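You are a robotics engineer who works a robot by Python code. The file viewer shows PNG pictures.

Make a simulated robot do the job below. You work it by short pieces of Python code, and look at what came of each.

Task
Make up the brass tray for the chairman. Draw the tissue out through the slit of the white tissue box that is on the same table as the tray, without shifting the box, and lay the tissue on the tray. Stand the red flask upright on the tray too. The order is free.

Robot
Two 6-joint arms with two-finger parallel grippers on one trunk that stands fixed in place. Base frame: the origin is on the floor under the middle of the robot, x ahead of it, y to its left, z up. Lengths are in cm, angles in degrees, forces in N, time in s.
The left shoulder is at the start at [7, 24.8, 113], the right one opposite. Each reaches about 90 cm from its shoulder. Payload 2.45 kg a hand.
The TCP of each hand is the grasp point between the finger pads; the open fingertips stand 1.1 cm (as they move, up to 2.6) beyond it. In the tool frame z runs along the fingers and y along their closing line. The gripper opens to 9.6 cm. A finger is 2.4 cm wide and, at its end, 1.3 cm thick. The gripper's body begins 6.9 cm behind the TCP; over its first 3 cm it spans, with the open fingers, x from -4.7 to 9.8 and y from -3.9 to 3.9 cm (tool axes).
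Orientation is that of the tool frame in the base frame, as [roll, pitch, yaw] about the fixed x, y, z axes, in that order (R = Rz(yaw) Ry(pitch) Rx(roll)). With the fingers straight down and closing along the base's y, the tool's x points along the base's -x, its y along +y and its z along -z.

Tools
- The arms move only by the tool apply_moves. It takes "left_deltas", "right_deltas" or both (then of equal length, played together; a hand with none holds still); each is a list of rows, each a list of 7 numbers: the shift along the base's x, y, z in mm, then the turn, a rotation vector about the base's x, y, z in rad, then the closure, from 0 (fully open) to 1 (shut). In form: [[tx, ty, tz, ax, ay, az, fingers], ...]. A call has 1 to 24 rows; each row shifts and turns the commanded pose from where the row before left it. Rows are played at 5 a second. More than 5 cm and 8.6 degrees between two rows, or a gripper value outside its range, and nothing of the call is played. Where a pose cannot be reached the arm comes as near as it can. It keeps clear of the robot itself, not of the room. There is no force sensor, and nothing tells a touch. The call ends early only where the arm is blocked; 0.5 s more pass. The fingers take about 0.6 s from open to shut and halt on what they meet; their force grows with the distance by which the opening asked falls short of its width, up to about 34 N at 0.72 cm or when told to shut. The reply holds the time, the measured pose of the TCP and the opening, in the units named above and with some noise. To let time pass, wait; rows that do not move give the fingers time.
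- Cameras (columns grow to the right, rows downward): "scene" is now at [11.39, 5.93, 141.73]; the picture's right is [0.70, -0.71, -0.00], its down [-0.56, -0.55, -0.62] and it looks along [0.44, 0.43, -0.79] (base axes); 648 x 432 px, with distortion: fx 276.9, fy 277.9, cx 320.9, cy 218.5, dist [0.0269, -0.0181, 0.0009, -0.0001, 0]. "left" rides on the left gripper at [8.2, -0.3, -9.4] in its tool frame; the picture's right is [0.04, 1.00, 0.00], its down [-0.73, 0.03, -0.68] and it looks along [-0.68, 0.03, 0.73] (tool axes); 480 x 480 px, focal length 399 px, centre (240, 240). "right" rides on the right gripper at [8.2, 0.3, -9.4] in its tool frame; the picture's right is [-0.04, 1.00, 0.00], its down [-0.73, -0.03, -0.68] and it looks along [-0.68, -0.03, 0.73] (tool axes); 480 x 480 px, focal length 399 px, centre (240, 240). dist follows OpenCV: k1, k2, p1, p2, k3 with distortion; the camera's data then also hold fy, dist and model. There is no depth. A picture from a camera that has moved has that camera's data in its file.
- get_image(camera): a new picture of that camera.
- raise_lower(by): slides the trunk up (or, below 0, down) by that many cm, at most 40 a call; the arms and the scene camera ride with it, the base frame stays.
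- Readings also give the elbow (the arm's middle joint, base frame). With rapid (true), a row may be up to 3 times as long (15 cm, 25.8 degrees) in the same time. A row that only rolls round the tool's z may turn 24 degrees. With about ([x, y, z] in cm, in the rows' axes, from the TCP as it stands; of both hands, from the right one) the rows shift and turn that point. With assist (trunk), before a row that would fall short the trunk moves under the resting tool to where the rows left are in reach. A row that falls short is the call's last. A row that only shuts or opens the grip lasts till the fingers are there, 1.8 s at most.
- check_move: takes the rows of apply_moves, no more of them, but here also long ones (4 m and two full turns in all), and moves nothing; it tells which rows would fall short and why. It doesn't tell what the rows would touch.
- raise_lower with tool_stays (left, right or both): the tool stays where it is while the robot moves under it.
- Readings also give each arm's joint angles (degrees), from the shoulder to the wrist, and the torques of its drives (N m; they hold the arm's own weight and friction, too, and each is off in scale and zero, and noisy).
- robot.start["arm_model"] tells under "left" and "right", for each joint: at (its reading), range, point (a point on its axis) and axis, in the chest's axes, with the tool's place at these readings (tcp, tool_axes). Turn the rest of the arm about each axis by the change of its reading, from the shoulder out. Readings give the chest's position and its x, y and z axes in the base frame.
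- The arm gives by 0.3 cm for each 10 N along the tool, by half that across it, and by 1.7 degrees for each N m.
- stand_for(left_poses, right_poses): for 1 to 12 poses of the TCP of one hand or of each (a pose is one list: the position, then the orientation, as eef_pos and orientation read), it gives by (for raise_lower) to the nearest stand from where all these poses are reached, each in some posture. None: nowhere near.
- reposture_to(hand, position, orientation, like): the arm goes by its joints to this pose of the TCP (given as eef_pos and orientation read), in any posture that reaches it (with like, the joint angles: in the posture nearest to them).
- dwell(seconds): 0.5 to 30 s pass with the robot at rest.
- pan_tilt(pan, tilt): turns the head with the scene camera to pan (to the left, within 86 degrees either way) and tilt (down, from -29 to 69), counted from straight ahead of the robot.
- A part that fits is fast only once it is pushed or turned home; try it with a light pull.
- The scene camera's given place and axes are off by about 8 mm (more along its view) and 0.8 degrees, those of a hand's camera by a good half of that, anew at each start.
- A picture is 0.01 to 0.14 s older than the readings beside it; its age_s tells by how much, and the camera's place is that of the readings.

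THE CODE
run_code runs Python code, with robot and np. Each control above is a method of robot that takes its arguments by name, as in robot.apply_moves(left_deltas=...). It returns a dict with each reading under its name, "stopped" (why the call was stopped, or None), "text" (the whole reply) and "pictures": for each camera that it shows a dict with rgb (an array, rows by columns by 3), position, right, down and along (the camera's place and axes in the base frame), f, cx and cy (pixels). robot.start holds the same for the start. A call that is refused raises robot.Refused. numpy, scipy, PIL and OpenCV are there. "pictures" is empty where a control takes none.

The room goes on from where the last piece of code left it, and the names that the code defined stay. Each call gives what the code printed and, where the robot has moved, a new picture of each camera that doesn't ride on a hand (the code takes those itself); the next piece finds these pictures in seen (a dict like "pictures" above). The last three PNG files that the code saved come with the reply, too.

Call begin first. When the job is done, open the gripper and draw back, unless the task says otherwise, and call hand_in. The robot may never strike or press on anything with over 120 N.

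Request:
begin()

```text
The code runs in /workdir/runs/start0.
time: 0.0
left_eef_pos: [45.04, 48.5, 109.44]
left_orientation: [-179.9, 0.0, -180.0]
left_finger_gap: 9.59
left_joint angles: [170.3, 45.3, 0.0, 103.7, -47.9, -70.8, 10.3]
left_joint torques: [7.25, -9.83, -0.24, -6.01, 0.01, 0.06, 0.05]
left_elbow: [14.55, 51.56, 138.68]
right_eef_pos: [67.96, -24.74, 101.04]
right_orientation: [-180.0, -0.2, 180.0]
right_finger_gap: 9.6
right_joint angles: [127.9, 0.0, 0.0, 65.6, 0.0, -62.1, 0.0]
right_joint torques: [30.82, 0.27, 0.57, -4.93, 0.02, -0.02, -0.24]
right_elbow: [38.52, -24.76, 133.68]
trunk travel left (down, up): [-61.5, 22.5]
chest position: [0.44, 0.15, 113.04]
chest axes: [[1.0, 0.0, -0.0038], [0.0, 1.0, -0.0013], [0.0038, 0.0013, 1.0]]
head pan, tilt: [44.5, 51.6]
at 0 s; pictures: scene
```

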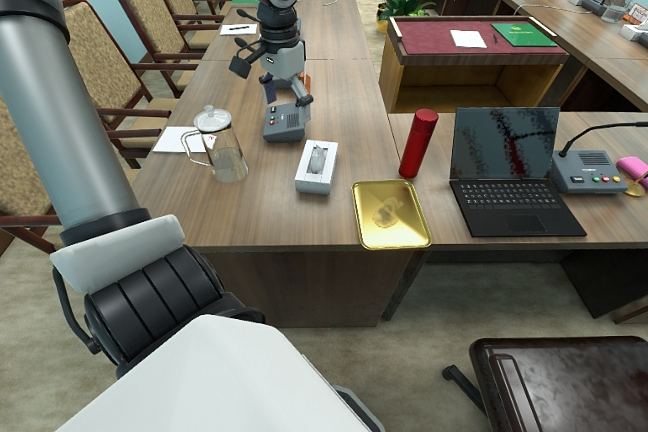

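```python
import json
from PIL import Image
s=robot.start
for k,v in s.items():
    if k!='pictures': print(k, v)
for k,v in s['pictures'].items():
    print(k,{a:b for a,b in v.items() if a!='rgb'})
def save(p,name,scale=2,crop=None):
    im=Image.fromarray(p['rgb'])
    if crop: im=im.crop(crop)
    im=im.resize((int(im.width*scale),int(im.height*scale)),Image.LANCZOS)
    im.save(name)
save(s['pictures']['scene'],'a.png',4,(250,80,480,270))
for c in ['left','right']:
    r=robot.get_image(camera=c)
    print({a:b for a,b in r['pictures'][c].items() if a!='rgb'})
    save(r['pictures'][c],c+'.png',2)
```

```text
stopped None
text time: 0.0
left_eef_pos: [45.04, 48.5, 109.44]
left_orientation: [-179.9, 0.0, -180.0]
left_finger_gap: 9.59
left_joint angles: [170.3, 45.3, 0.0, 103.7, -47.9, -70.8, 10.3]
left_joint torques: [7.25, -9.83, -0.24, -6.01, 0.01, 0.06, 0.05]
left_elbow: [14.55, 51.56, 138.68]
right_eef_pos: [67.96, -24.74, 101.04]
right_orientation: [-180.0, -0.2, 180.0]
right_finger_gap: 9.6
right_joint angles: [127.9, 0.0, 0.0, 65.6, 0.0, -62.1, 0.0]
right_joint torques: [30.82, 0.27, 0.57, -4.93, 0.02, -0.02, -0.24]
right_elbow: [38.52, -24.76, 133.68]
trunk travel left (down, up): [-61.5, 22.5]
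chest position: [0.44, 0.15, 113.04]
chest axes: [[1.0, 0.0, -0.0038], [0.0, 1.0, -0.0013], [0.0038, 0.0013, 1.0]]
head pan, tilt: [44.5, 51.6]
time 0.0
left_eef_pos [45.04, 48.5, 109.44]
left_orientation [-179.9, 0.0, -180.0]
left_finger_gap 9.59
left_joint angles [170.3, 45.3, 0.0, 103.7, -47.9, -70.8, 10.3]
left_joint torques [7.25, -9.83, -0.24, -6.01, 0.01, 0.06, 0.05]
left_elbow [14.55, 51.56, 138.68]
right_eef_pos [67.96, -24.74, 101.04]
right_orientation [-180.0, -0.2, 180.0]
right_finger_gap 9.6
right_joint angles [127.9, 0.0, 0.0, 65.6, 0.0, -62.1, 0.0]
right_joint torques [30.82, 0.27, 0.57, -4.93, 0.02, -0.02, -0.24]
right_elbow [38.52, -24.76, 133.68]
trunk travel left (down, up) [-61.5, 22.5]
chest position [0.44, 0.15, 113.04]
chest axes [[1.0, 0.0, -0.0038], [0.0, 1.0, -0.0013], [0.0038, 0.0013, 1.0]]
head pan, tilt [44.5, 51.6]
arm_model {'left': {'at': [170.34, 45.31, 0.0, 103.74, -47.93, -70.75, 10.3], 'range': [[-66.0, 170.0], [-23.0, 147.0], [0.0, 0.0], [2.0, 144.0], [-164.0, 164.0], [-115.0, 115.0], [-172.0, 172.0]], 'point': [[6.58, 17.45, 0.07], [6.58, 24.68, 0.08], [7.88, 32.68, 7.91], [13.97, 51.36, 25.68], [24.31, 51.82, 24.42], [44.01, 48.26, 17.55], [44.04, 48.26, 12.05]], 'axis': [[0.0, -1.0, -0.0013], [-0.9864, -0.0002, 0.1641], [0.0, 0.0, 0.0], [-0.1167, 0.7042, -0.7004], [-0.9308, 0.1685, 0.3244], [-0.179, -0.9838, -0.0027], [-0.006, -0.0017, 1.0]], 'slides': [False, False, False, False, False, False, False], 'tcp': [44.13, 48.29, -3.11], 'tool_axes': [[-1.0, 0.0002, -0.006], [0.0002, 1.0, 0.0017], [0.006, 0.0017, -1.0]]}, 'right': {'at': [127.9, 0.04, 0.0, 65.64, -0.01, -62.1, -0.03], 'range': [[-66.0, 170.0], [-23.0, 147.0], [0.0, 0.0], [2.0, 144.0], [-164.0, 164.0], [-115.0, 115.0], [-172.0, 172.0]], 'point': [[6.58, -17.74, 0.03], [6.58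, -24.97, 0.02], [15.45, -24.99, 6.98], [38.05, -25.02, 20.78], [48.32, -25.02, 18.92], [67.08, -25.02, 9.14], [67.12, -25.01, 3.64]], 'axis': [[0.0, -1.0, -0.0013], [0.6173, 0.001, -0.7867], [0.0, 0.0, 0.0], [0.0005, 1.0, 0.0017], [0.8868, 0.0003, -0.4622], [-0.0005, -1.0, -0.0016], [0.0065, 0.0016, -1.0]], 'slides': [False, False, False, False, False, False, False], 'tcp': [67.22, -24.98, -11.52], 'tool_axes': [[-1.0, 0.0, -0.0065], [0.0, 1.0, 0.0016], [0.0065, 0.0016, -1.0]]}}
scene {'position': array([ 11.39,   5.93, 141.73]), 'right': array([ 0.7009, -0.7133, -0.0017]), 'down': array([-0.561 , -0.5498, -0.6189]), 'along': array([ 0.4405,  0.4347, -0.7855]), 'f': 276.9, 'cx': 320.9, 'cy': 218.5, 'fy': 277.9, 'dist': array([ 0.0269, -0.0181,  0.0009, -0.0001,  0.    ]), 'model': 'radial', 'age_s': 0.121}
right {'position': array([ 59.79, -24.31, 110.51]), 'right': array([ 0.0389,  0.9992, -0.0015]), 'down': array([ 0.735 , -0.0276,  0.6775]), 'along': array([ 0.6769, -0.0275, -0.7355]), 'f': 398.9, 'cx': 240.0, 'cy': 240.0, 'age_s': 0.121}
left {'position': array([ 36.7 ,  48.27, 118.65]), 'right': array([-3.930e-02,  9.992e-01,  8.000e-04]), 'down': array([0.7337, 0.0283, 0.6789]), 'along': array([ 0.6783,  0.0272, -0.7342]), 'f': 398.9, 'cx': 240.0, 'cy': 240.0, 'age_s': 0.12}
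{'position': array([ 36.7 ,  48.27, 118.65]), 'right': array([-3.930e-02,  9.992e-01,  8.000e-04]), 'down': array([0.7337, 0.0283, 0.6789]), 'along': array([ 0.6783,  0.0272, -0.7342]), 'f': 398.9, 'cx': 240.0, 'cy': 240.0, 'age_s': 0.12}
{'position': array([ 59.79, -24.31, 110.51]), 'right': array([ 0.0389,  0.9992, -0.0015]), 'down': array([ 0.735 , -0.0276,  0.6775]), 'along': array([ 0.6769, -0.0275, -0.7355]), 'f': 398.9, 'cx': 240.0, 'cy': 240.0, 'age_s': 0.121}
at 0 s; pictures: a.png, left.png, right.png
```

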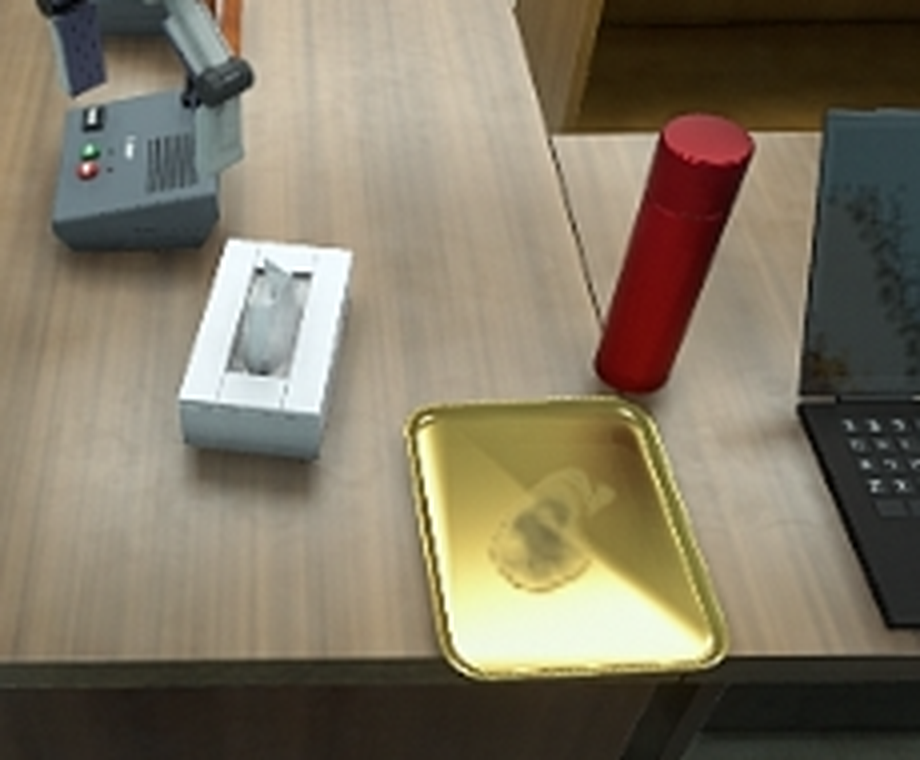

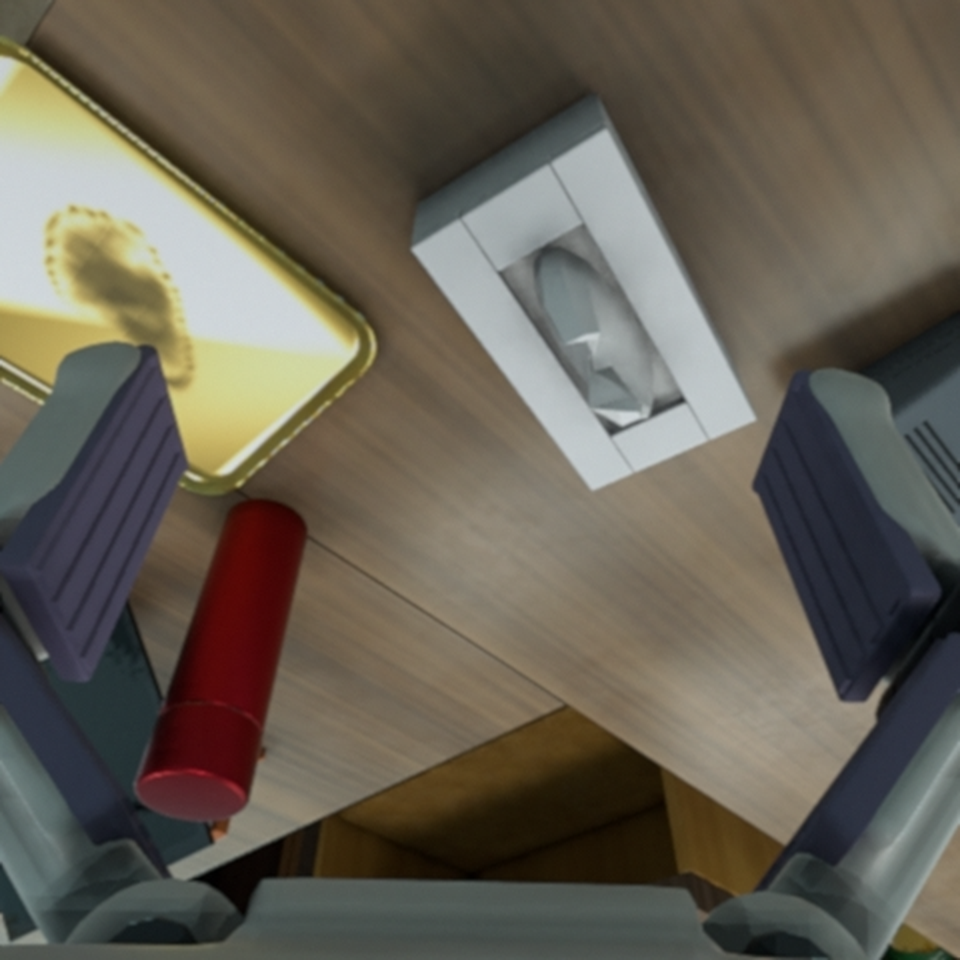

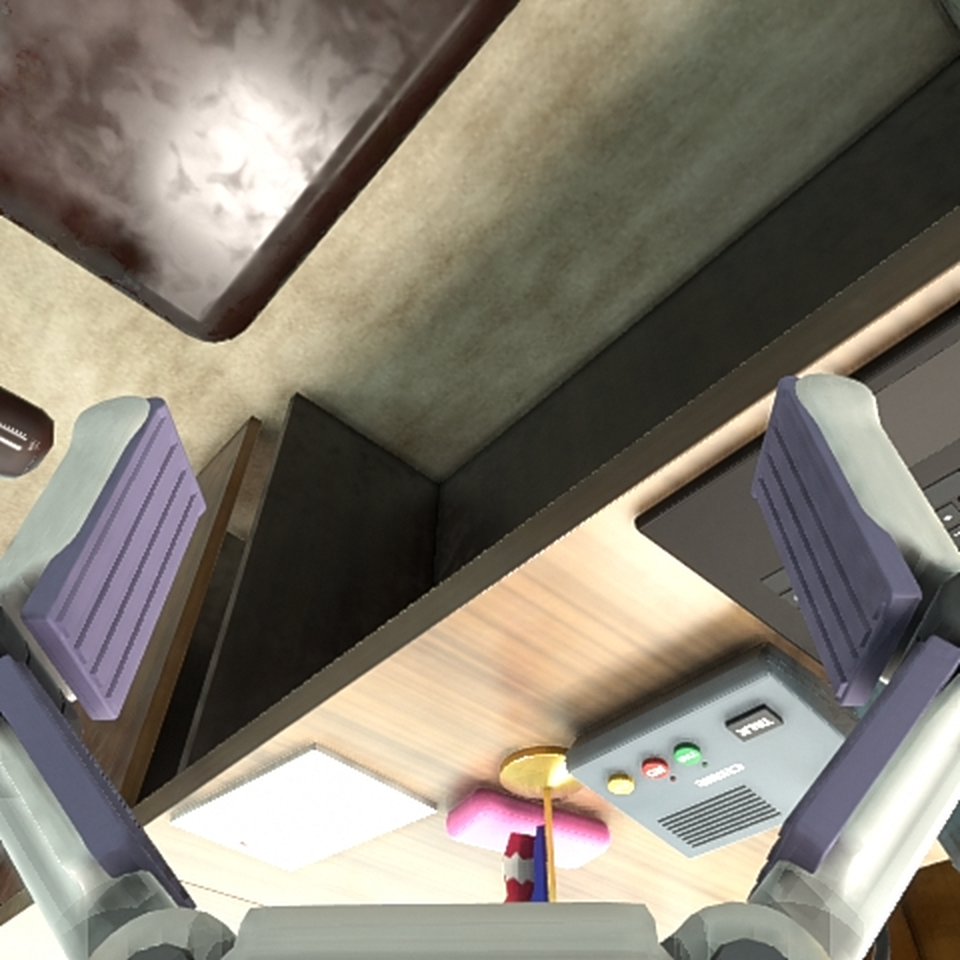

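```python
import cv2
from scipy.spatial.transform import Rotation as Rot
np.set_printoptions(precision=2,suppress=True)
def ray(p,u,v):
    if 'dist' in p and p.get('dist') is not None:
        K=np.array([[p['f'],0,p['cx']],[0,p.get('fy',p['f']),p['cy']],[0,0,1]])
        x,y=cv2.undistortPoints(np.array([[[u,v]]],float),K,np.array(p['dist'],float))[0,0]
    else:
        x,y=(u-p['cx'])/p['f'],(v-p['cy'])/p['f']
    d=x*np.array(p['right'])+y*np.array(p['down'])+np.array(p['along'])
    return np.array(p['position'],float),d/np.linalg.norm(d)
def onz(p,u,v,z):
    o,d=ray(p,u,v); return o+d*(z-o[2])/d[2]
def tri(*obs):
    A=np.zeros((3,3));b=np.zeros(3);R=[]
    for p,u,v in obs:
        o,d=ray(p,u,v);M=np.eye(3)-np.outer(d,d);A+=M;b+=M@o;R.append((o,M))
    X=np.linalg.solve(A,b)
    return X,[round(float(np.linalg.norm(M@(X-o))),2) for o,M in R]
def proj(p,X):
    X=np.array(X,float)-p['position']
    c=np.array([X@p['right'],X@p['down'],X@p['along']])
    if 'dist' in p and p.get('dist') is not None:
        K=np.array([[p['f'],0,p['cx']],[0,p.get('fy',p['f']),p['cy']],[0,0,1]])
        return cv2.projectPoints(c[None],np.zeros(3),np.zeros(3),K,np.array(p['dist'],float))[0][0,0]
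    return np.array([p['cx']+p['f']*c[0]/c[2],p['cy']+p['f']*c[1]/c[2]])
S0=s['pictures']['scene'];L0=robot.get_image(camera='left')['pictures']['left']
def sc(x,y): return (S0,250+x/4-.5,80+y/4-.5)
def lc(x,y): return (L0,x/2-.5,y/2-.5)
for n,a,b in [('box near-left top',(180,401),(609,127)),('box near-right top',(321,414),(412,248)),('box far right top',(353,251),(592,490)),('box far left top',(227,239),(756,420)),('box near-left bot',(185,446),(596,94)),('box near right bot',(317,459),(416,207)),
 ('flask top',(708,138),(192,793)),('tissue tip',(265,259),(600,415)),('table corner',(551,135),(567,706)),('tray far left',(410,410),(375,340))]:
    print(n,*tri(sc(*a),lc(*b)))
```

```text
box near-left top [48.64 54.08 83.7 ] [0.26, 0.26]
box near-right top [54.78 45.58 83.62] [0.49, 0.49]
box far right top [69.86 56.18 84.25] [0.67, 0.67]
box far left top [62.88 63.88 85.48] [0.4, 0.4]
box near-left bot [48.74 54.09 78.84] [0.2, 0.2]
box near right bot [54.61 45.54 79.1 ] [0.34, 0.34]
flask top [80.81 33.99 98.6 ] [0.97, 0.97]
tissue tip [58.17 54.3  91.2 ] [0.18, 0.18]
table corner [103.52  59.14  78.55] [0.91, 0.91]
tray far left [62.35 43.12 80.23] [0.63, 0.63]
at 0 s; pictures: none, as the robot has not moved
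```

```python
state={}
def upd(r):
    for k,v in r.items():
        if k not in('pictures','text'): state[k]=v
    return r
upd(robot.start)
def RM(rpy): return Rot.from_euler('xyz',rpy,degrees=True)
def pose(h): return np.array(state[h+'_eef_pos'],float),RM(state[h+'_orientation'])
grip={'left':0.0,'right':0.0}
def mkrows(h,P,R=None,step=3.0,ang=6.0,g=None,frm=None,n=None):
    p0,R0=frm if frm is not None else pose(h)
    if R is None: R=R0
    d=np.array(P,float)-p0; rv=(R*R0.inv()).as_rotvec()
    if n is None: n=max(1,int(np.ceil(max(np.linalg.norm(d)/step,np.degrees(np.linalg.norm(rv))/ang))))
    g=grip[h] if g is None else g
    return [[*(d*10/n),*(rv/n),g] for _ in range(n)]
def show(h):
    print(h,state[h+'_eef_pos'],state[h+'_orientation'],'gap',state[h+'_finger_gap'],'J',state[h+'_joint angles'],'elb',state[h+'_elbow'],'T',state[h+'_joint torques'],'t',state['time'])
def play(h,rows,**kw):
    rows=[[float(x) for x in r] for r in rows]
    for i in range(0,len(rows),24):
        r=upd(robot.apply_moves(**{h+'_deltas':rows[i:i+24]},**kw))
        if r['stopped']:
            print('STOPPED',r['stopped']);break
    grip[h]=rows[-1][6]
    return r
def move(h,P,R=None,step=3.0,ang=6.0,g=None,quiet=False,**kw):
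    r=play(h,mkrows(h,P,R,step,ang,g),**kw)
    if not quiet: show(h)
    return r
def check(h,P,R=None,frm=None):
    rows=mkrows(h,P,R,n=12,frm=frm)
    print(robot.check_move(**{h+'_deltas':[[float(x) for x in r] for r in rows]})['text'])
def pic(c,name=None,scale=2,crop=None):
    p=robot.get_image(camera=c)['pictures'][c]
    if name: save(p,name,scale,crop)
    return p
def down(yaw,tilt=0):
    # yaw: heading of tool -x (camera look direction); tilt>0: fingers lean toward the heading
    return Rot.from_euler('z',yaw,degrees=True)*Rot.from_euler('y',-tilt,degrees=True)*RM([180,0,180])
print(down(0,30).as_matrix())
check('left',[42,36,108],down(35,0))
r=move('left',[42,36,108],down(35,0))
print(r['text'])
L1=pic('left','left.png')
```

```text
[[-0.87  0.    0.5 ]
 [ 0.    1.    0.  ]
 [-0.5   0.   -0.87]]
every row is in reach
left [41.91, 36.12, 107.87] [-180.0, 0.0, -145.1] gap 9.59 J [170.4, 27.5, 0.0, 121.4, -34.8, -53.1, 52.5] elb [15.76, 42.05, 145.47] T [7.85, -5.63, 0.32, -6.95, 0.05, 0.01, 0.07] t 1.9
time: 1.9
left_eef_pos: [41.91, 36.12, 107.87]
left_orientation: [-180.0, 0.0, -145.1]
left_finger_gap: 9.59
left_joint angles: [170.4, 27.5, 0.0, 121.4, -34.8, -53.1, 52.5]
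left_joint torques: [7.85, -5.63, 0.32, -6.95, 0.05, 0.01, 0.07]
left_elbow: [15.76, 42.05, 145.47]
right_eef_pos: [67.94, -24.7, 101.02]
right_orientation: [-180.0, -0.2, 180.0]
right_finger_gap: 9.6
right_joint angles: [127.9, 0.0, 0.0, 65.6, 0.0, -62.2, 0.0]
right_joint torques: [31.0, 0.97, 0.91, -5.4, -0.04, -0.19, -0.31]
right_elbow: [38.45, -24.65, 133.35]
left joints allow a turn about the tool's z of: [220.0, -120.0]
trunk travel left (down, up): [-61.5, 22.5]
chest position: [0.42, 0.14, 113.04]
chest axes: [[1.0, 0.0, -0.0037], [0.0, 1.0, -0.0013], [0.0037, 0.0013, 1.0]]
head pan, tilt: [44.5, 51.6]
at 2 s; pictures: scene, left.png
```

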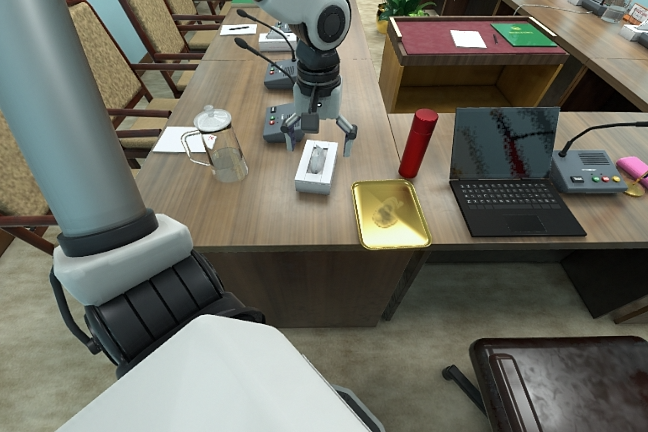

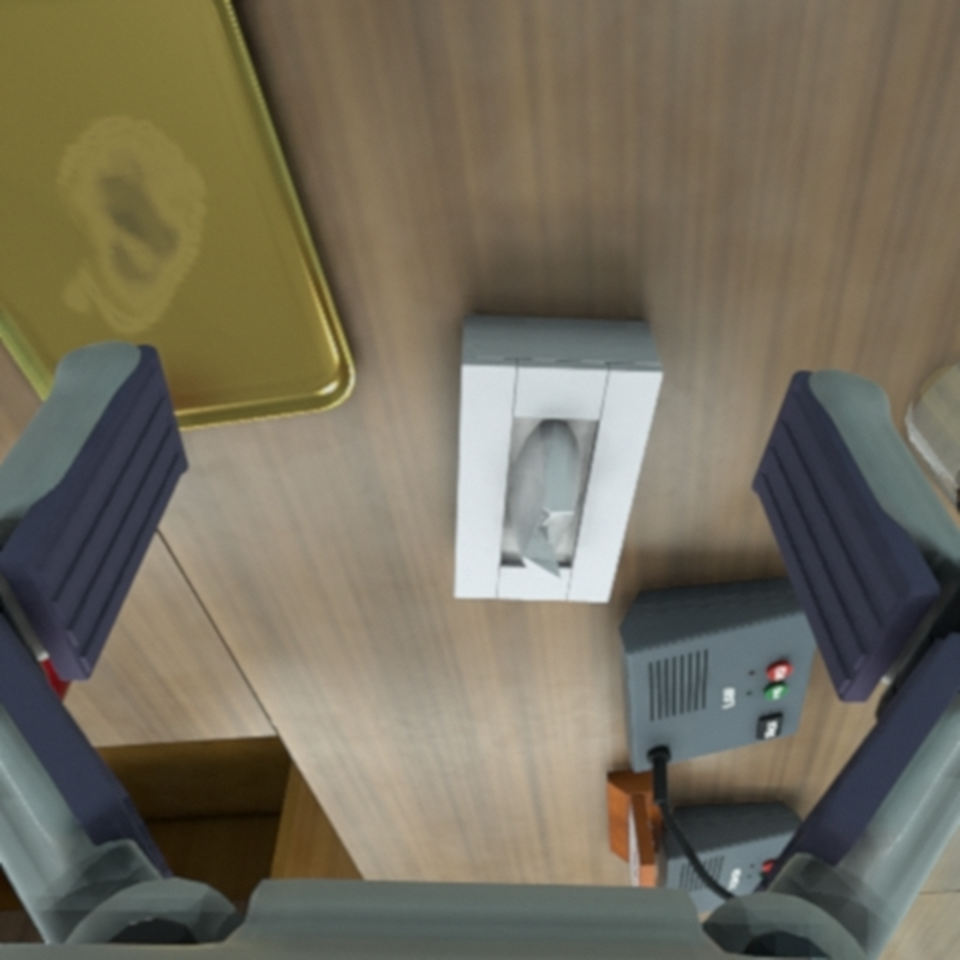

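```python
def l2(p,x,y): return (p,x/2-.5,y/2-.5)
for n,a,b in [('box near-left top',(662,371),(609,127)),('box near-right top',(461,364),(412,248)),('box far right top',(454,597),(592,490)),('box far left top',(608,602),(756,420)),('box near-left bot',(648,321),(596,94)),('box near right bot',(465,316),(416,207)),
 ('table corner',(277,736),(567,706)),('slit nr',(513,417),(500,272)),('slit nl',(600,420),(583,224)),('slit fr',(501,565),(611,436)),('slit fl',(573,568),(686,402))]:
    print(n,*tri(l2(L1,*a),l2(L0,*b)))
check('left',[58,48,102],down(90,0))
move('left',[58,48,106],down(90,0))
L2=pic('left','left.png')
```

```text
box near-left top [49.67 54.75 80.25] [0.11, 0.11]
box near-right top [56.03 45.48 80.33] [0.11, 0.11]
box far right top [72.76 57.06 80.33] [0.09, 0.09]
box far left top [66.29 66.2  80.54] [0.06, 0.06]
box near-left bot [49.7  54.72 75.1 ] [0.03, 0.03]
box near right bot [55.78 45.43 75.77] [0.04, 0.04]
table corner [108.43  59.91  74.44] [0.02, 0.02]
slit nr [57.19 50.09 80.36] [0.11, 0.11]
slit nl [54.14 54.07 80.74] [0.05, 0.05]
slit fr [67.99 57.61 80.36] [0.03, 0.03]
slit fl [65.01 61.62 80.61] [0.02, 0.02]
every row is in reach
left [57.89, 47.93, 106.18] [179.9, 0.1, -90.1] gap 9.59 J [144.7, 29.4, 0.0, 78.9, -26.4, -64.4, 84.0] elb [28.62, 43.51, 137.73] T [12.22, -6.85, -0.47, -7.72, -0.06, 0.1, 0.11] t 5.1
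at 5 s; pictures: scene, left.png
```

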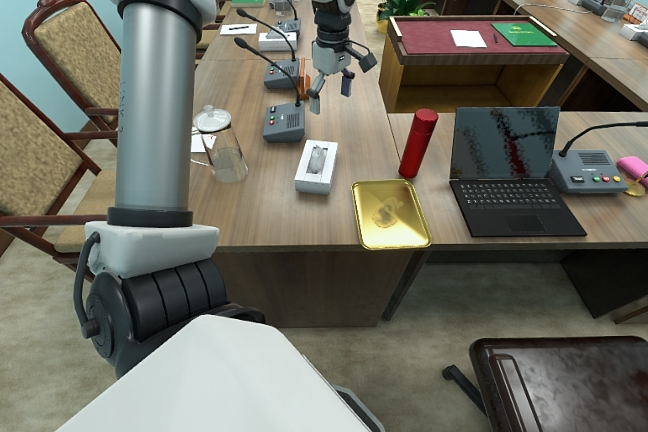

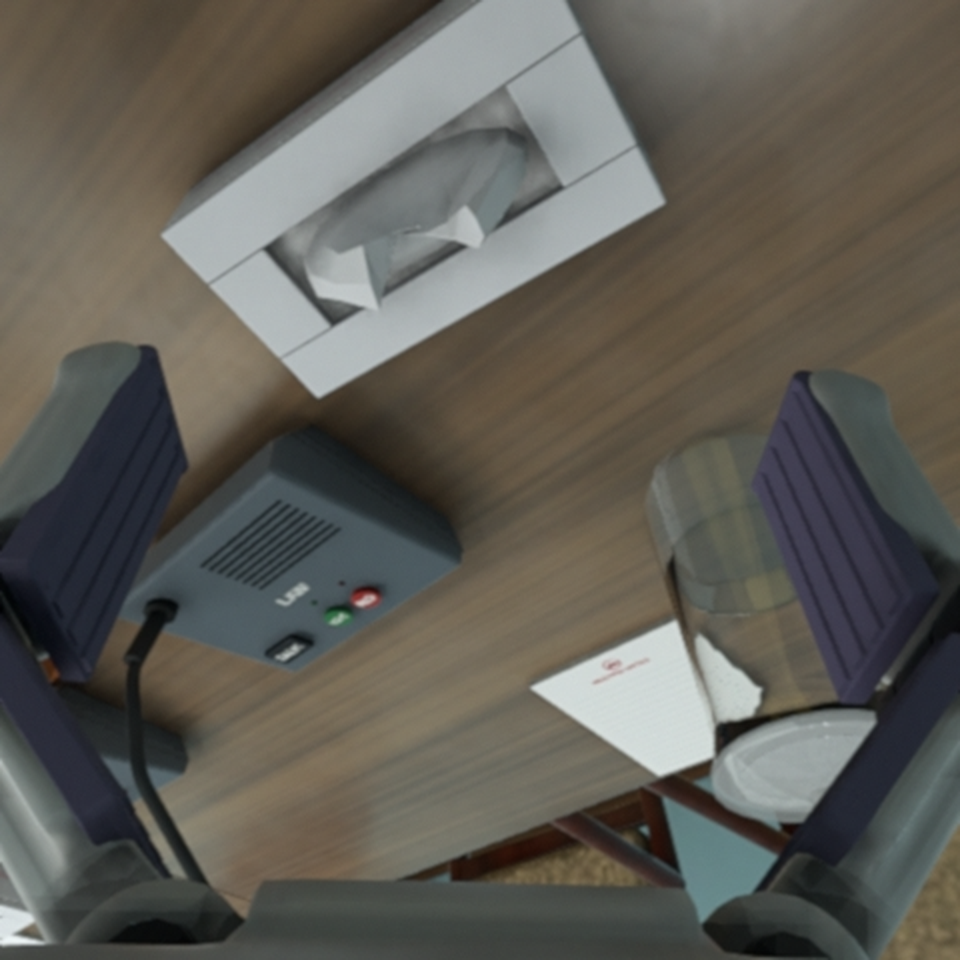

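```python
move('left',[55,30,108],down(15,0))
L3=pic('left','left3.png')
move('left',[52,22,108],down(60,0))
L4=pic('left','left4.png')
```

```text
left [54.97, 29.99, 108.02] [-180.0, -0.3, -164.8] gap 9.59 J [151.6, 7.9, 0.0, 96.8, -8.4, -54.9, 16.4] elb [27.44, 30.05, 144.18] T [12.0, -2.22, -0.23, -7.47, 0.07, -0.05, 0.09] t 8.2
left [52.04, 21.88, 107.99] [179.7, 0.0, -120.2] gap 9.59 J [155.6, -5.1, 0.0, 104.0, 5.7, -51.7, 58.5] elb [25.48, 21.58, 145.94] T [11.15, 0.84, -0.41, -7.25, -0.15, 0.09, 0.08] t 11.1
at 11 s; pictures: scene, left3.png, left4.png
```

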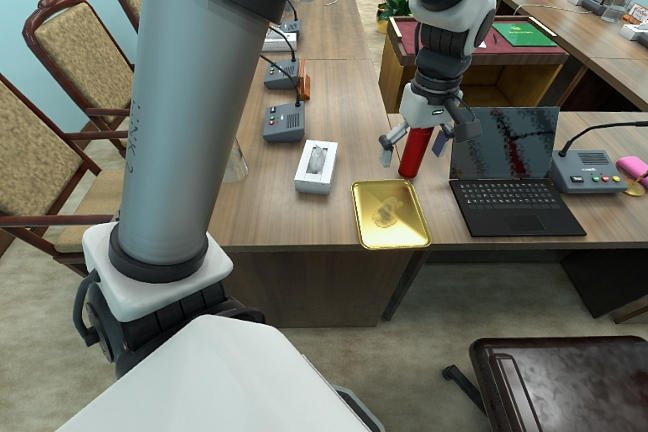

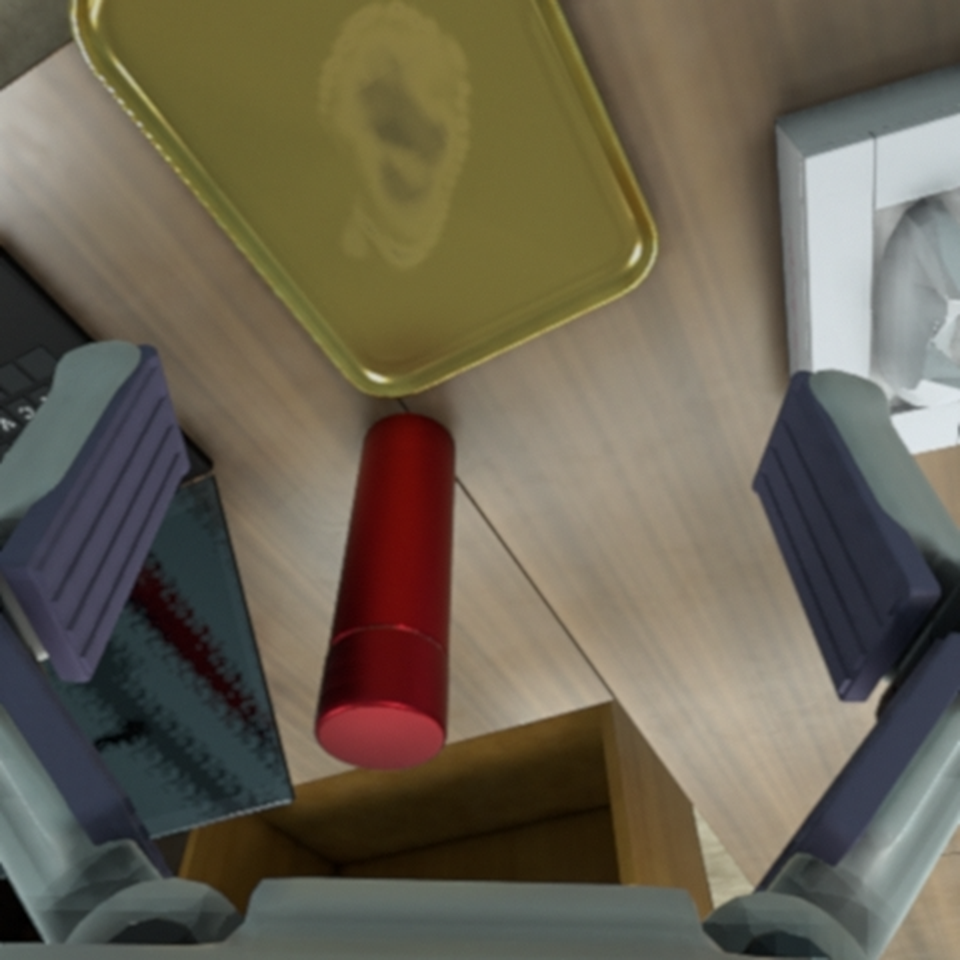

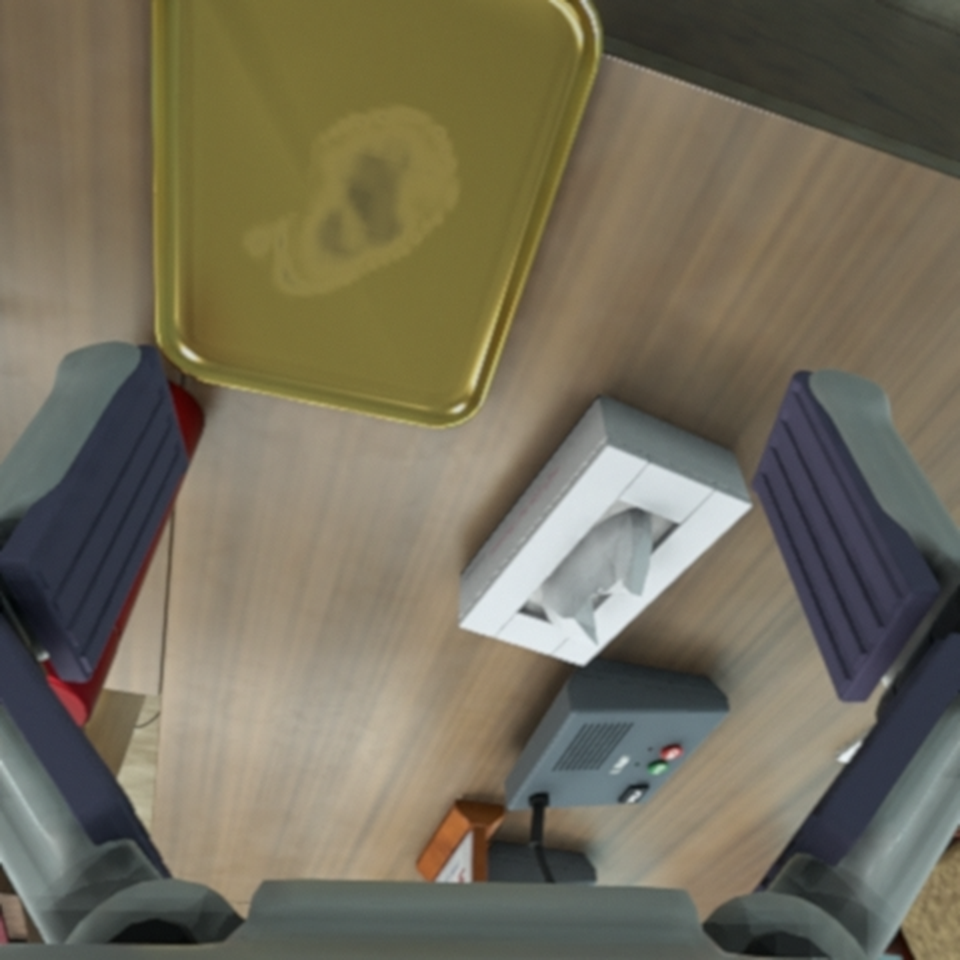

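```python
from scipy.optimize import least_squares
obs={
'nl':[l2(L0,609,127),l2(L1,662,371),l2(L2,665,203),l2(L4,751,505),sc(180,401)],
'nr':[l2(L0,412,248),l2(L1,461,364),l2(L3,805,157),l2(L4,609,443),sc(321,414)],
'fr':[l2(L0,592,490),l2(L1,454,597),l2(L2,162,235),l2(L4,459,626),sc(353,251)],
'fl':[l2(L0,756,420),l2(L1,608,602),l2(L2,319,398),l2(L4,583,665),sc(227,239)],
'nlb':[l2(L0,596,94),l2(L1,648,321),l2(L4,735,453),sc(185,446)],
'nrb':[l2(L0,416,207),l2(L1,465,316),l2(L3,777,120),l2(L4,601,394),sc(317,459)],
'tc':[l2(L0,567,706),l2(L1,277,736),l2(L3,612,699),l2(L4,159,694),sc(551,135)],
'snr':[l2(L0,500,272),l2(L1,513,417),l2(L2,506,85),l2(L3,875,208),l2(L4,619,500)],
'snl':[l2(L0,583,224),l2(L1,600,420),l2(L2,564,187),l2(L4,680,523)],
'sfr':[l2(L0,611,436),l2(L1,501,565),l2(L2,265,248),l2(L4,519,613)],
'red':[l2(L1,779,671),l2(L2,366,598),l2(L4,671,751),sc(87,170)],
'green':[l2(L1,776,691),l2(L2,338,617),l2(L4,658,768),sc(90,152)],
'flask':[l2(L0,192,793),l2(L3,381,737),sc(708,138)],
'tipfar':[l2(L1,560,576),l2(L2,378,310),l2(L4,596,643)],
'tipnear':[l2(L1,574,512),l2(L2,480,248),l2(L4,640,596)],
}
def corr(p,c):
    q=dict(p);M=np.stack([p['right'],p['down'],p['along']],1)
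    q['position']=p['position']+M@c[:3]
    M2=M@Rot.from_rotvec(np.radians(c[3:6])).as_matrix()
    q['right'],q['down'],q['along']=M2.T
    return q
names=list(obs)
X0=np.array([tri(*obs[n])[0] for n in names])
def res(x):
    r=list(x[:3]/0.3)+list(x[3:6]/0.35)+list(x[6:9]/0.7)+list(x[9:12]/0.6)
    for i,n in enumerate(names):
        for p,u,v in obs[n]:
            q=corr(p,x[6:12] if 'dist' in p else x[:6])
            r+=list((proj(q,x[12+3*i:15+3*i])-[u,v])/0.8)
    return np.array(r)
sol=least_squares(res,np.r_[np.zeros(12),X0.ravel()],loss='soft_l1')
cL=sol.x[:6];cS=sol.x[6:12];print(cL,cS,np.sqrt(np.mean(res(sol.x)**2)))
PT={n:sol.x[12+3*i:15+3*i] for i,n in enumerate(names)}
for n in names: print(n,PT[n])
```

```text
[ 0.01  0.06 -0.08 -0.08  0.06 -0.16] [-0.04  0.59  0.04 -0.65  0.14  0.6 ] 0.8462366274562281
nl [49.37 54.57 81.05]
nr [55.65 45.45 81.1 ]
fr [72.09 56.95 81.13]
fl [65.81 65.96 81.19]
nlb [49.41 54.53 76.07]
nrb [55.58 45.43 76.33]
tc [106.87  59.64  75.36]
snr [56.75 49.91 81.18]
snl [53.97 53.98 81.19]
sfr [67.45 57.44 81.15]
red [64.29 83.27 80.77]
green [66.34 85.4  80.84]
flask [82.02 33.47 97.27]
tipfar [61.85 57.61 85.77]
tipnear [57.64 54.86 85.29]
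at 11 s; pictures: none, as the robot has not moved
```

```python
def C(p): return corr(p,cS if 'dist' in p else cL)
def oz(o,z): return onz(C(o[0]),o[1],o[2],z)
def T(*os): return tri(*[(C(p),u,v) for p,u,v in os])
print('stain',T(l2(L1,75,295),l2(L3,354,243),l2(L4,257,240)))
print('stain2',T(l2(L1,130,334),l2(L3,405,268),l2(L4,300,296)))
for n,o in [('tray fl',l2(L3,655,262)),('tray fl',l2(L4,468,421)),('tray fl',l2(L1,350,398)),('tray fr',l2(L3,383,396)),('tray fr',l2(L4,165,365)),('tray nr',l2(L3,72,20)),('tray nl',l2(L4,600,20)),('t nl',sc(455,672)),('t nr',sc(722,664)),('t fr',sc(650,401)),('t fl',sc(410,408))]:
    print(n,oz(o,77.2))
print('flask top L/R',oz(l2(L3,316,732),97.2),oz(l2(L3,446,740),97.2))
print('flask bottom near',oz(l2(L3,410,413),75.6),oz(sc(632,393),75.6))
print('laptop top corner',T(l2(L3,294,800),sc(828,110)))
print('laptop hinge',T(l2(L3,213,470),sc(800,402)))
print('table edge',oz(l2(L4,605,55),75.6),oz(l2(L4,958,178),75.6),oz(sc(0,660),75.6),oz(sc(900,657),75.6))
print('pitcher',oz((S0,231,172),75.6), oz((S0,212,118),95))
```

```text
stain (array([68.13, 26.77, 76.5 ]), [0.14, 0.08, 0.07])
stain2 (array([67.62, 30.02, 78.  ]), [0.21, 0.4, 0.2])
tray fl [63.92 42.7  77.2 ]
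tray fl [63.71 42.85 77.2 ]
tray fl [64.29 42.82 77.2 ]
tray fr [77.23 30.6  77.2 ]
tray fr [77.9  30.45 77.2 ]
tray nr [61.17 12.75 77.2 ]
tray nl [47.58 25.4  77.2 ]
t nl [47.12 25.08 77.2 ]
t nr [60.07 12.5  77.2 ]
t fr [78.22 29.74 77.2 ]
t fl [64.19 43.36 77.2 ]
flask top L/R [82.73 30.44 97.2 ] [81.55 36.59 97.2 ]
flask bottom near [79.24 32.72 75.6 ] [79.67 31.95 75.6 ]
laptop top corner (array([97.2 , 30.99, 93.84]), [0.0, 0.0])
laptop hinge (array([87.05, 21.03, 76.75]), [0.08, 0.08])
table edge [47.91 27.33 75.6 ] [33.51 41.63 75.6 ] [26.85 49.14 75.6 ] [70.28  4.16 75.6 ]
pitcher [40.34 77.34 75.6 ] [41.15 79.15 95.  ]
at 11 s; pictures: none, as the robot has not moved
```

```python
move('left',[58,42,106],down(90,0))
check('left',[64,51,94],down(120,15))
move('left',[64,51,94],down(120,15),step=2)
L5=pic('left','left5.png')
```

```text
left [58.01, 42.09, 105.8] [-179.8, -0.1, -89.9] gap 9.59 J [145.6, 23.2, 0.0, 84.9, -22.0, -60.0, 87.9] elb [29.27, 39.65, 139.53] T [12.69, -5.82, -0.68, -7.54, -0.19, 0.08, 0.17] t 13.3
every row is in reach
left [64.12, 51.01, 94.19] [179.9, 15.2, -59.8] gap 9.59 J [119.5, 22.2, 0.0, 58.1, -28.4, -65.2, 114.3] elb [39.03, 38.83, 127.77] T [16.0, -4.16, -0.11, -8.01, -0.48, 0.03, 0.14] t 15.5
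at 15 s; pictures: scene, left5.png
```

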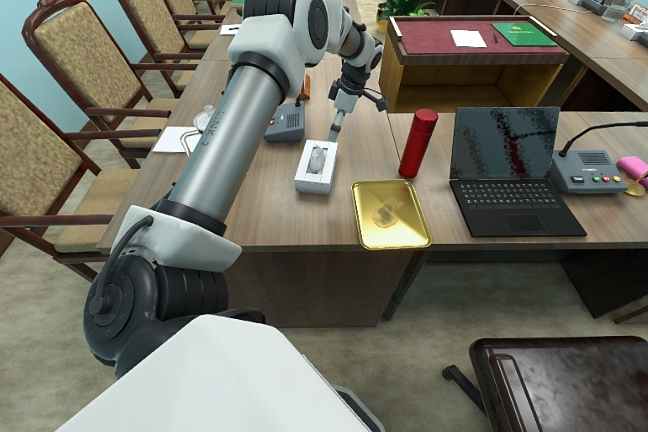

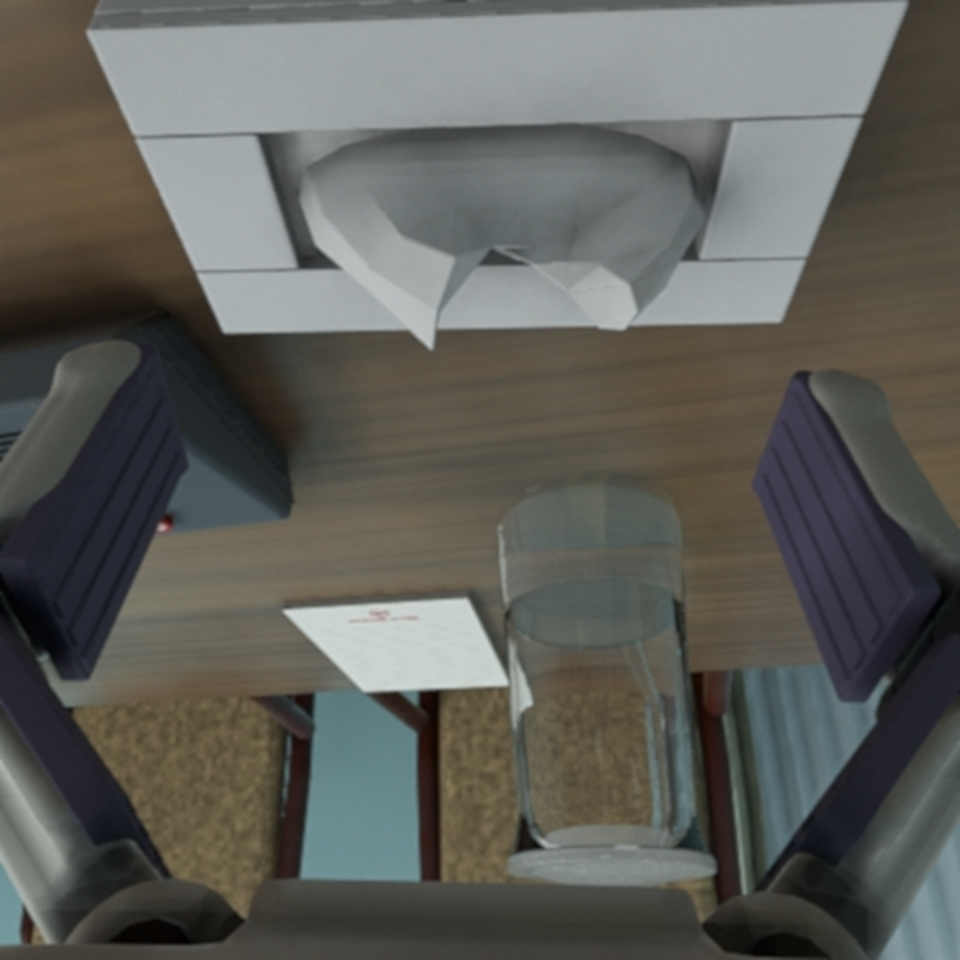

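```python
print('far tip',T(l2(L1,560,576),l2(L2,378,310),l2(L4,596,643),l2(L5,432,349)))
print('near tip',T(l2(L1,574,512),l2(L2,480,248),l2(L4,640,596),l2(L5,625,329)))
print('dip',T(l2(L2,398,232),l2(L5,493,247)))
print('far corner',T(l2(L2,361,247),l2(L5,455,257)))
for n in ['fl','fr','nl','nr','snr','snl']: print(n,(proj(C(L5),PT[n])+.5)*2)
move('left',[58,53.9,96],down(75,0),step=2)
move('left',[57.5,53.5,92],down(35,0),step=2)
L6=pic('left','left6.png')
```

```text
far tip (array([61.76, 57.36, 86.05]), [0.16, 0.15, 0.1, 0.12])
near tip (array([57.48, 54.44, 85.68]), [0.07, 0.3, 0.09, 0.26])
dip (array([61.09, 55.21, 83.65]), [0.04, 0.04])
far corner (array([62.45, 55.12, 85.06]), [0.08, 0.08])
fl [226.21 335.55]
fr [90.77 35.19]
nl [776.67 323.27]
nr [906.38   4.95]
snr [732.78 125.11]
snl [697.12 262.3 ]
left [57.85, 53.9, 96.23] [-179.6, 0.4, -105.1] gap 9.59 J [135.2, 36.9, 0.0, 76.2, -30.8, -56.0, 65.1] elb [30.53, 47.31, 132.13] T [12.09, -7.7, -0.31, -6.62, 0.02, 0.03, 0.06] t 18.1
left [57.48, 53.56, 91.9] [-179.9, -0.5, -145.1] gap 9.59 J [130.7, 37.0, 0.0, 77.1, -29.7, -51.7, 24.8] elb [31.58, 47.28, 130.55] T [12.75, -5.63, -0.26, -6.92, -0.08, 0.09, 0.14] t 20.1
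at 20 s; pictures: scene, left6.png
```

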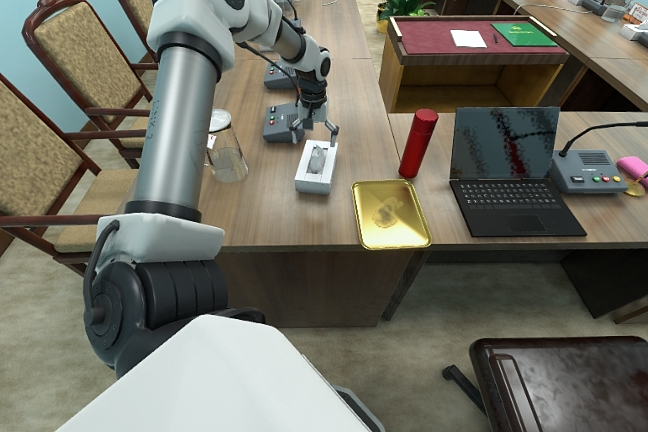

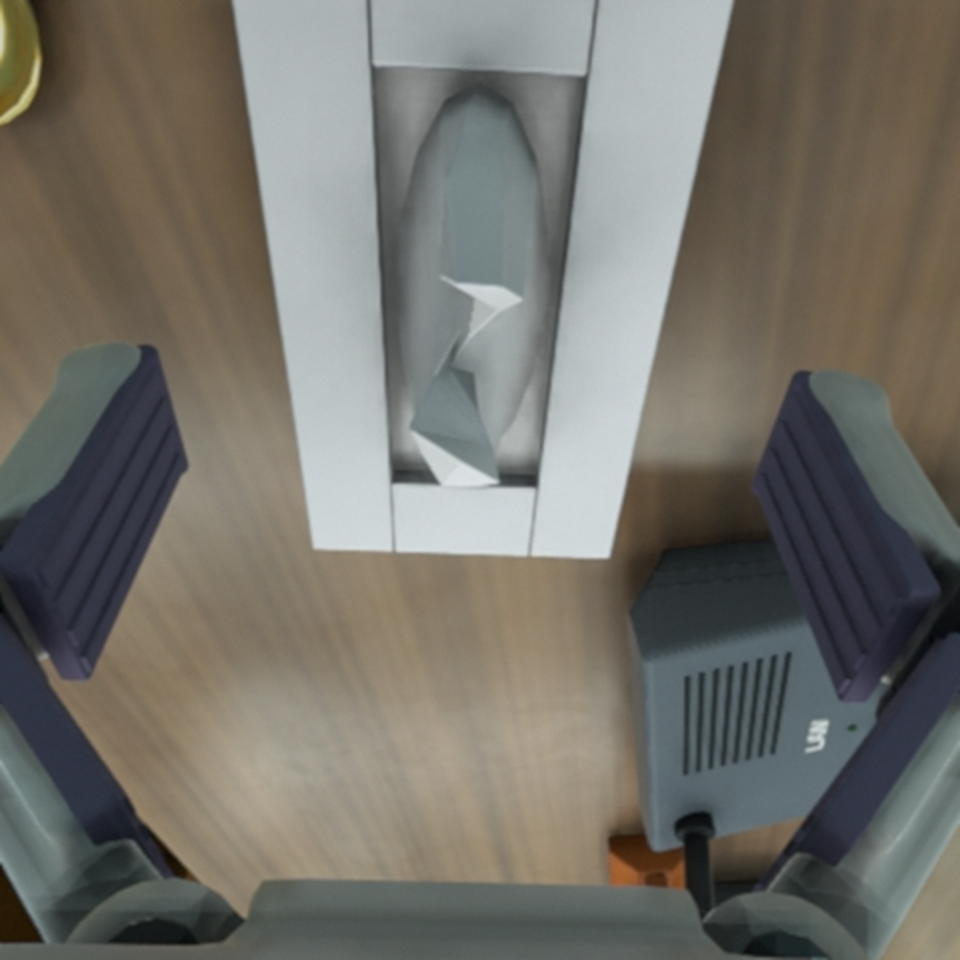

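```python
def setgrip(h,g,n=1,extra=2):
    g0=grip[h]
    rows=[[0,0,0,0,0,0,g0+(g-g0)*(i+1)/n] for i in range(n)]+[[0,0,0,0,0,0,g]]*extra
    r=play(h,rows);show(h);return r
setgrip('left',1.0)
Lc=pic('left','closed.png');Pc=pose('left')
setgrip('left',0.5)
Lh=pic('left','half.png');Ph=pose('left')
```

```text
left [57.42, 53.43, 91.76] [-179.9, -0.4, -145.1] gap 0.0 J [130.7, 37.0, 0.0, 77.3, -29.9, -51.4, 24.9] elb [31.55, 47.5, 130.34] T [12.8, -6.65, -0.03, -6.94, -0.11, 0.07, 0.14] t 21.4
left [57.41, 53.48, 91.78] [-179.8, -0.7, -145.1] gap 4.8 J [130.7, 37.0, 0.0, 77.0, -29.7, -51.7, 24.6] elb [31.8, 47.46, 130.08] T [13.1, -6.58, -0.72, -6.78, 0.0, 0.04, 0.19] t 22.6
at 23 s; pictures: scene, closed.png, half.png
```

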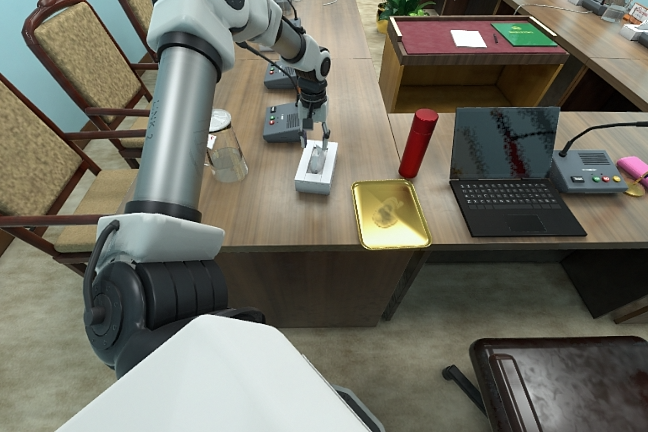

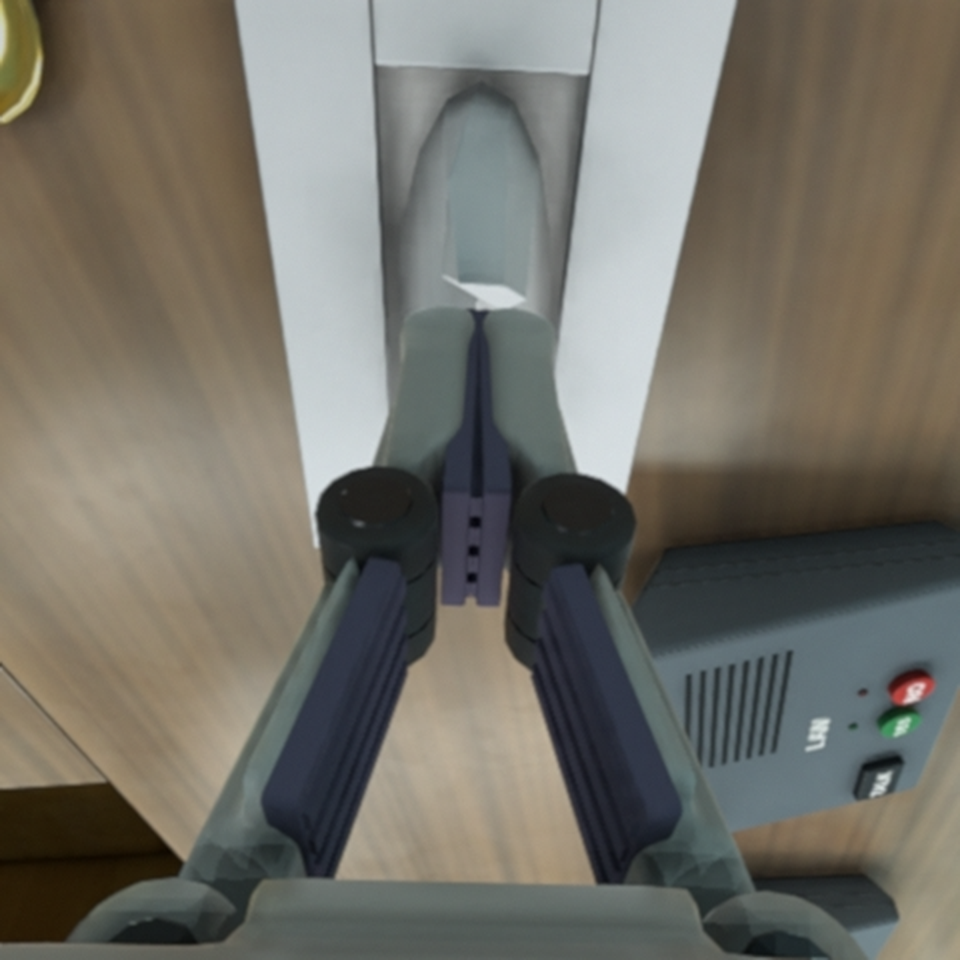

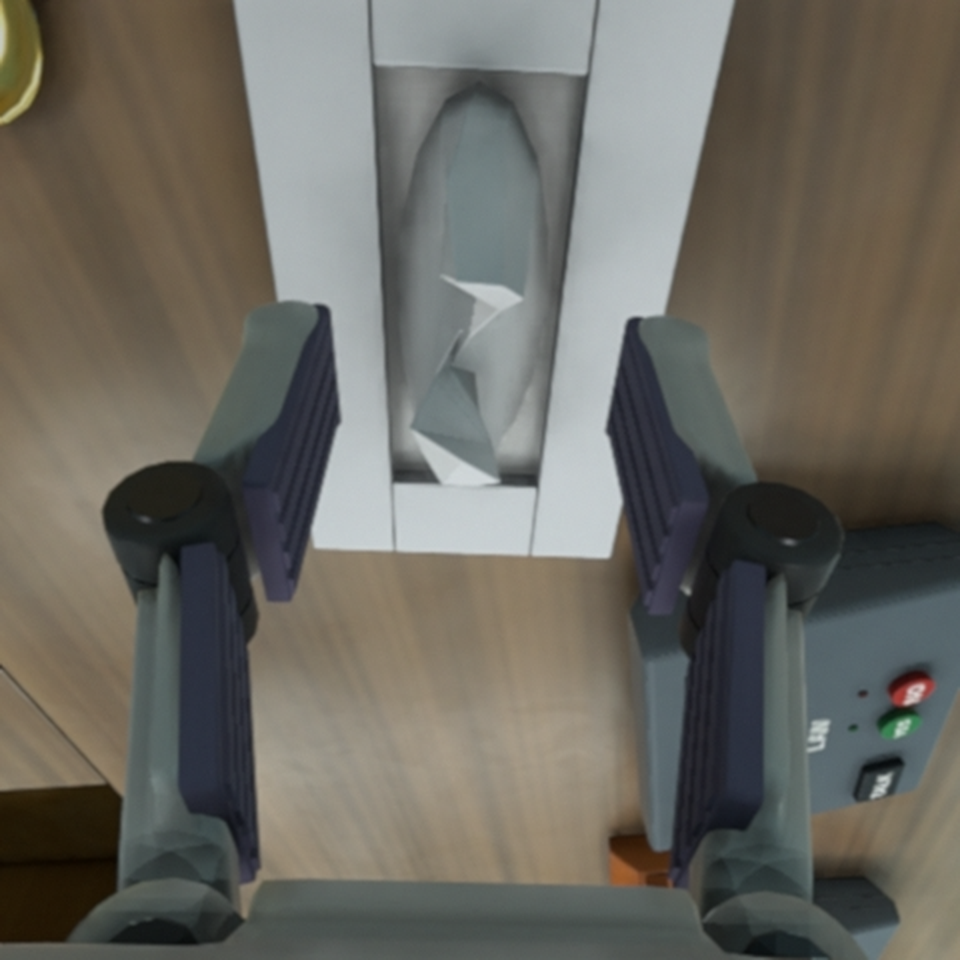

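```python
ctr=(PT['nl']+PT['nr']+PT['fl']+PT['fr'])/4;print(ctr)
Rb=down(35,0)
move('left',[60.6,55.6,90],Rb,step=1.5)
move('left',[60.6,55.6,84.6],Rb,step=0.8)
L7=pic('left','left.png')
S7=pic('scene','scene.png',5,(270,100,370,210))
```

```text
[60.73 55.73 81.12]
left [60.48, 55.59, 90.14] [179.7, 0.1, -145.1] gap 4.8 J [122.4, 34.7, 0.0, 65.2, -22.4, -54.2, 18.0] elb [34.77, 46.34, 126.92] T [14.88, -4.97, -0.22, -7.2, -0.15, 0.15, 0.14] t 23.6
left [60.85, 55.41, 84.66] [179.7, 0.3, -145.0] gap 4.8 J [115.4, 33.9, 0.0, 63.3, -18.7, -49.2, 15.9] elb [36.28, 46.1, 123.92] T [14.93, -3.91, -0.53, -6.95, -0.17, 0.21, 0.09] t 25.4
at 25 s; pictures: scene, left.png, scene.png
```

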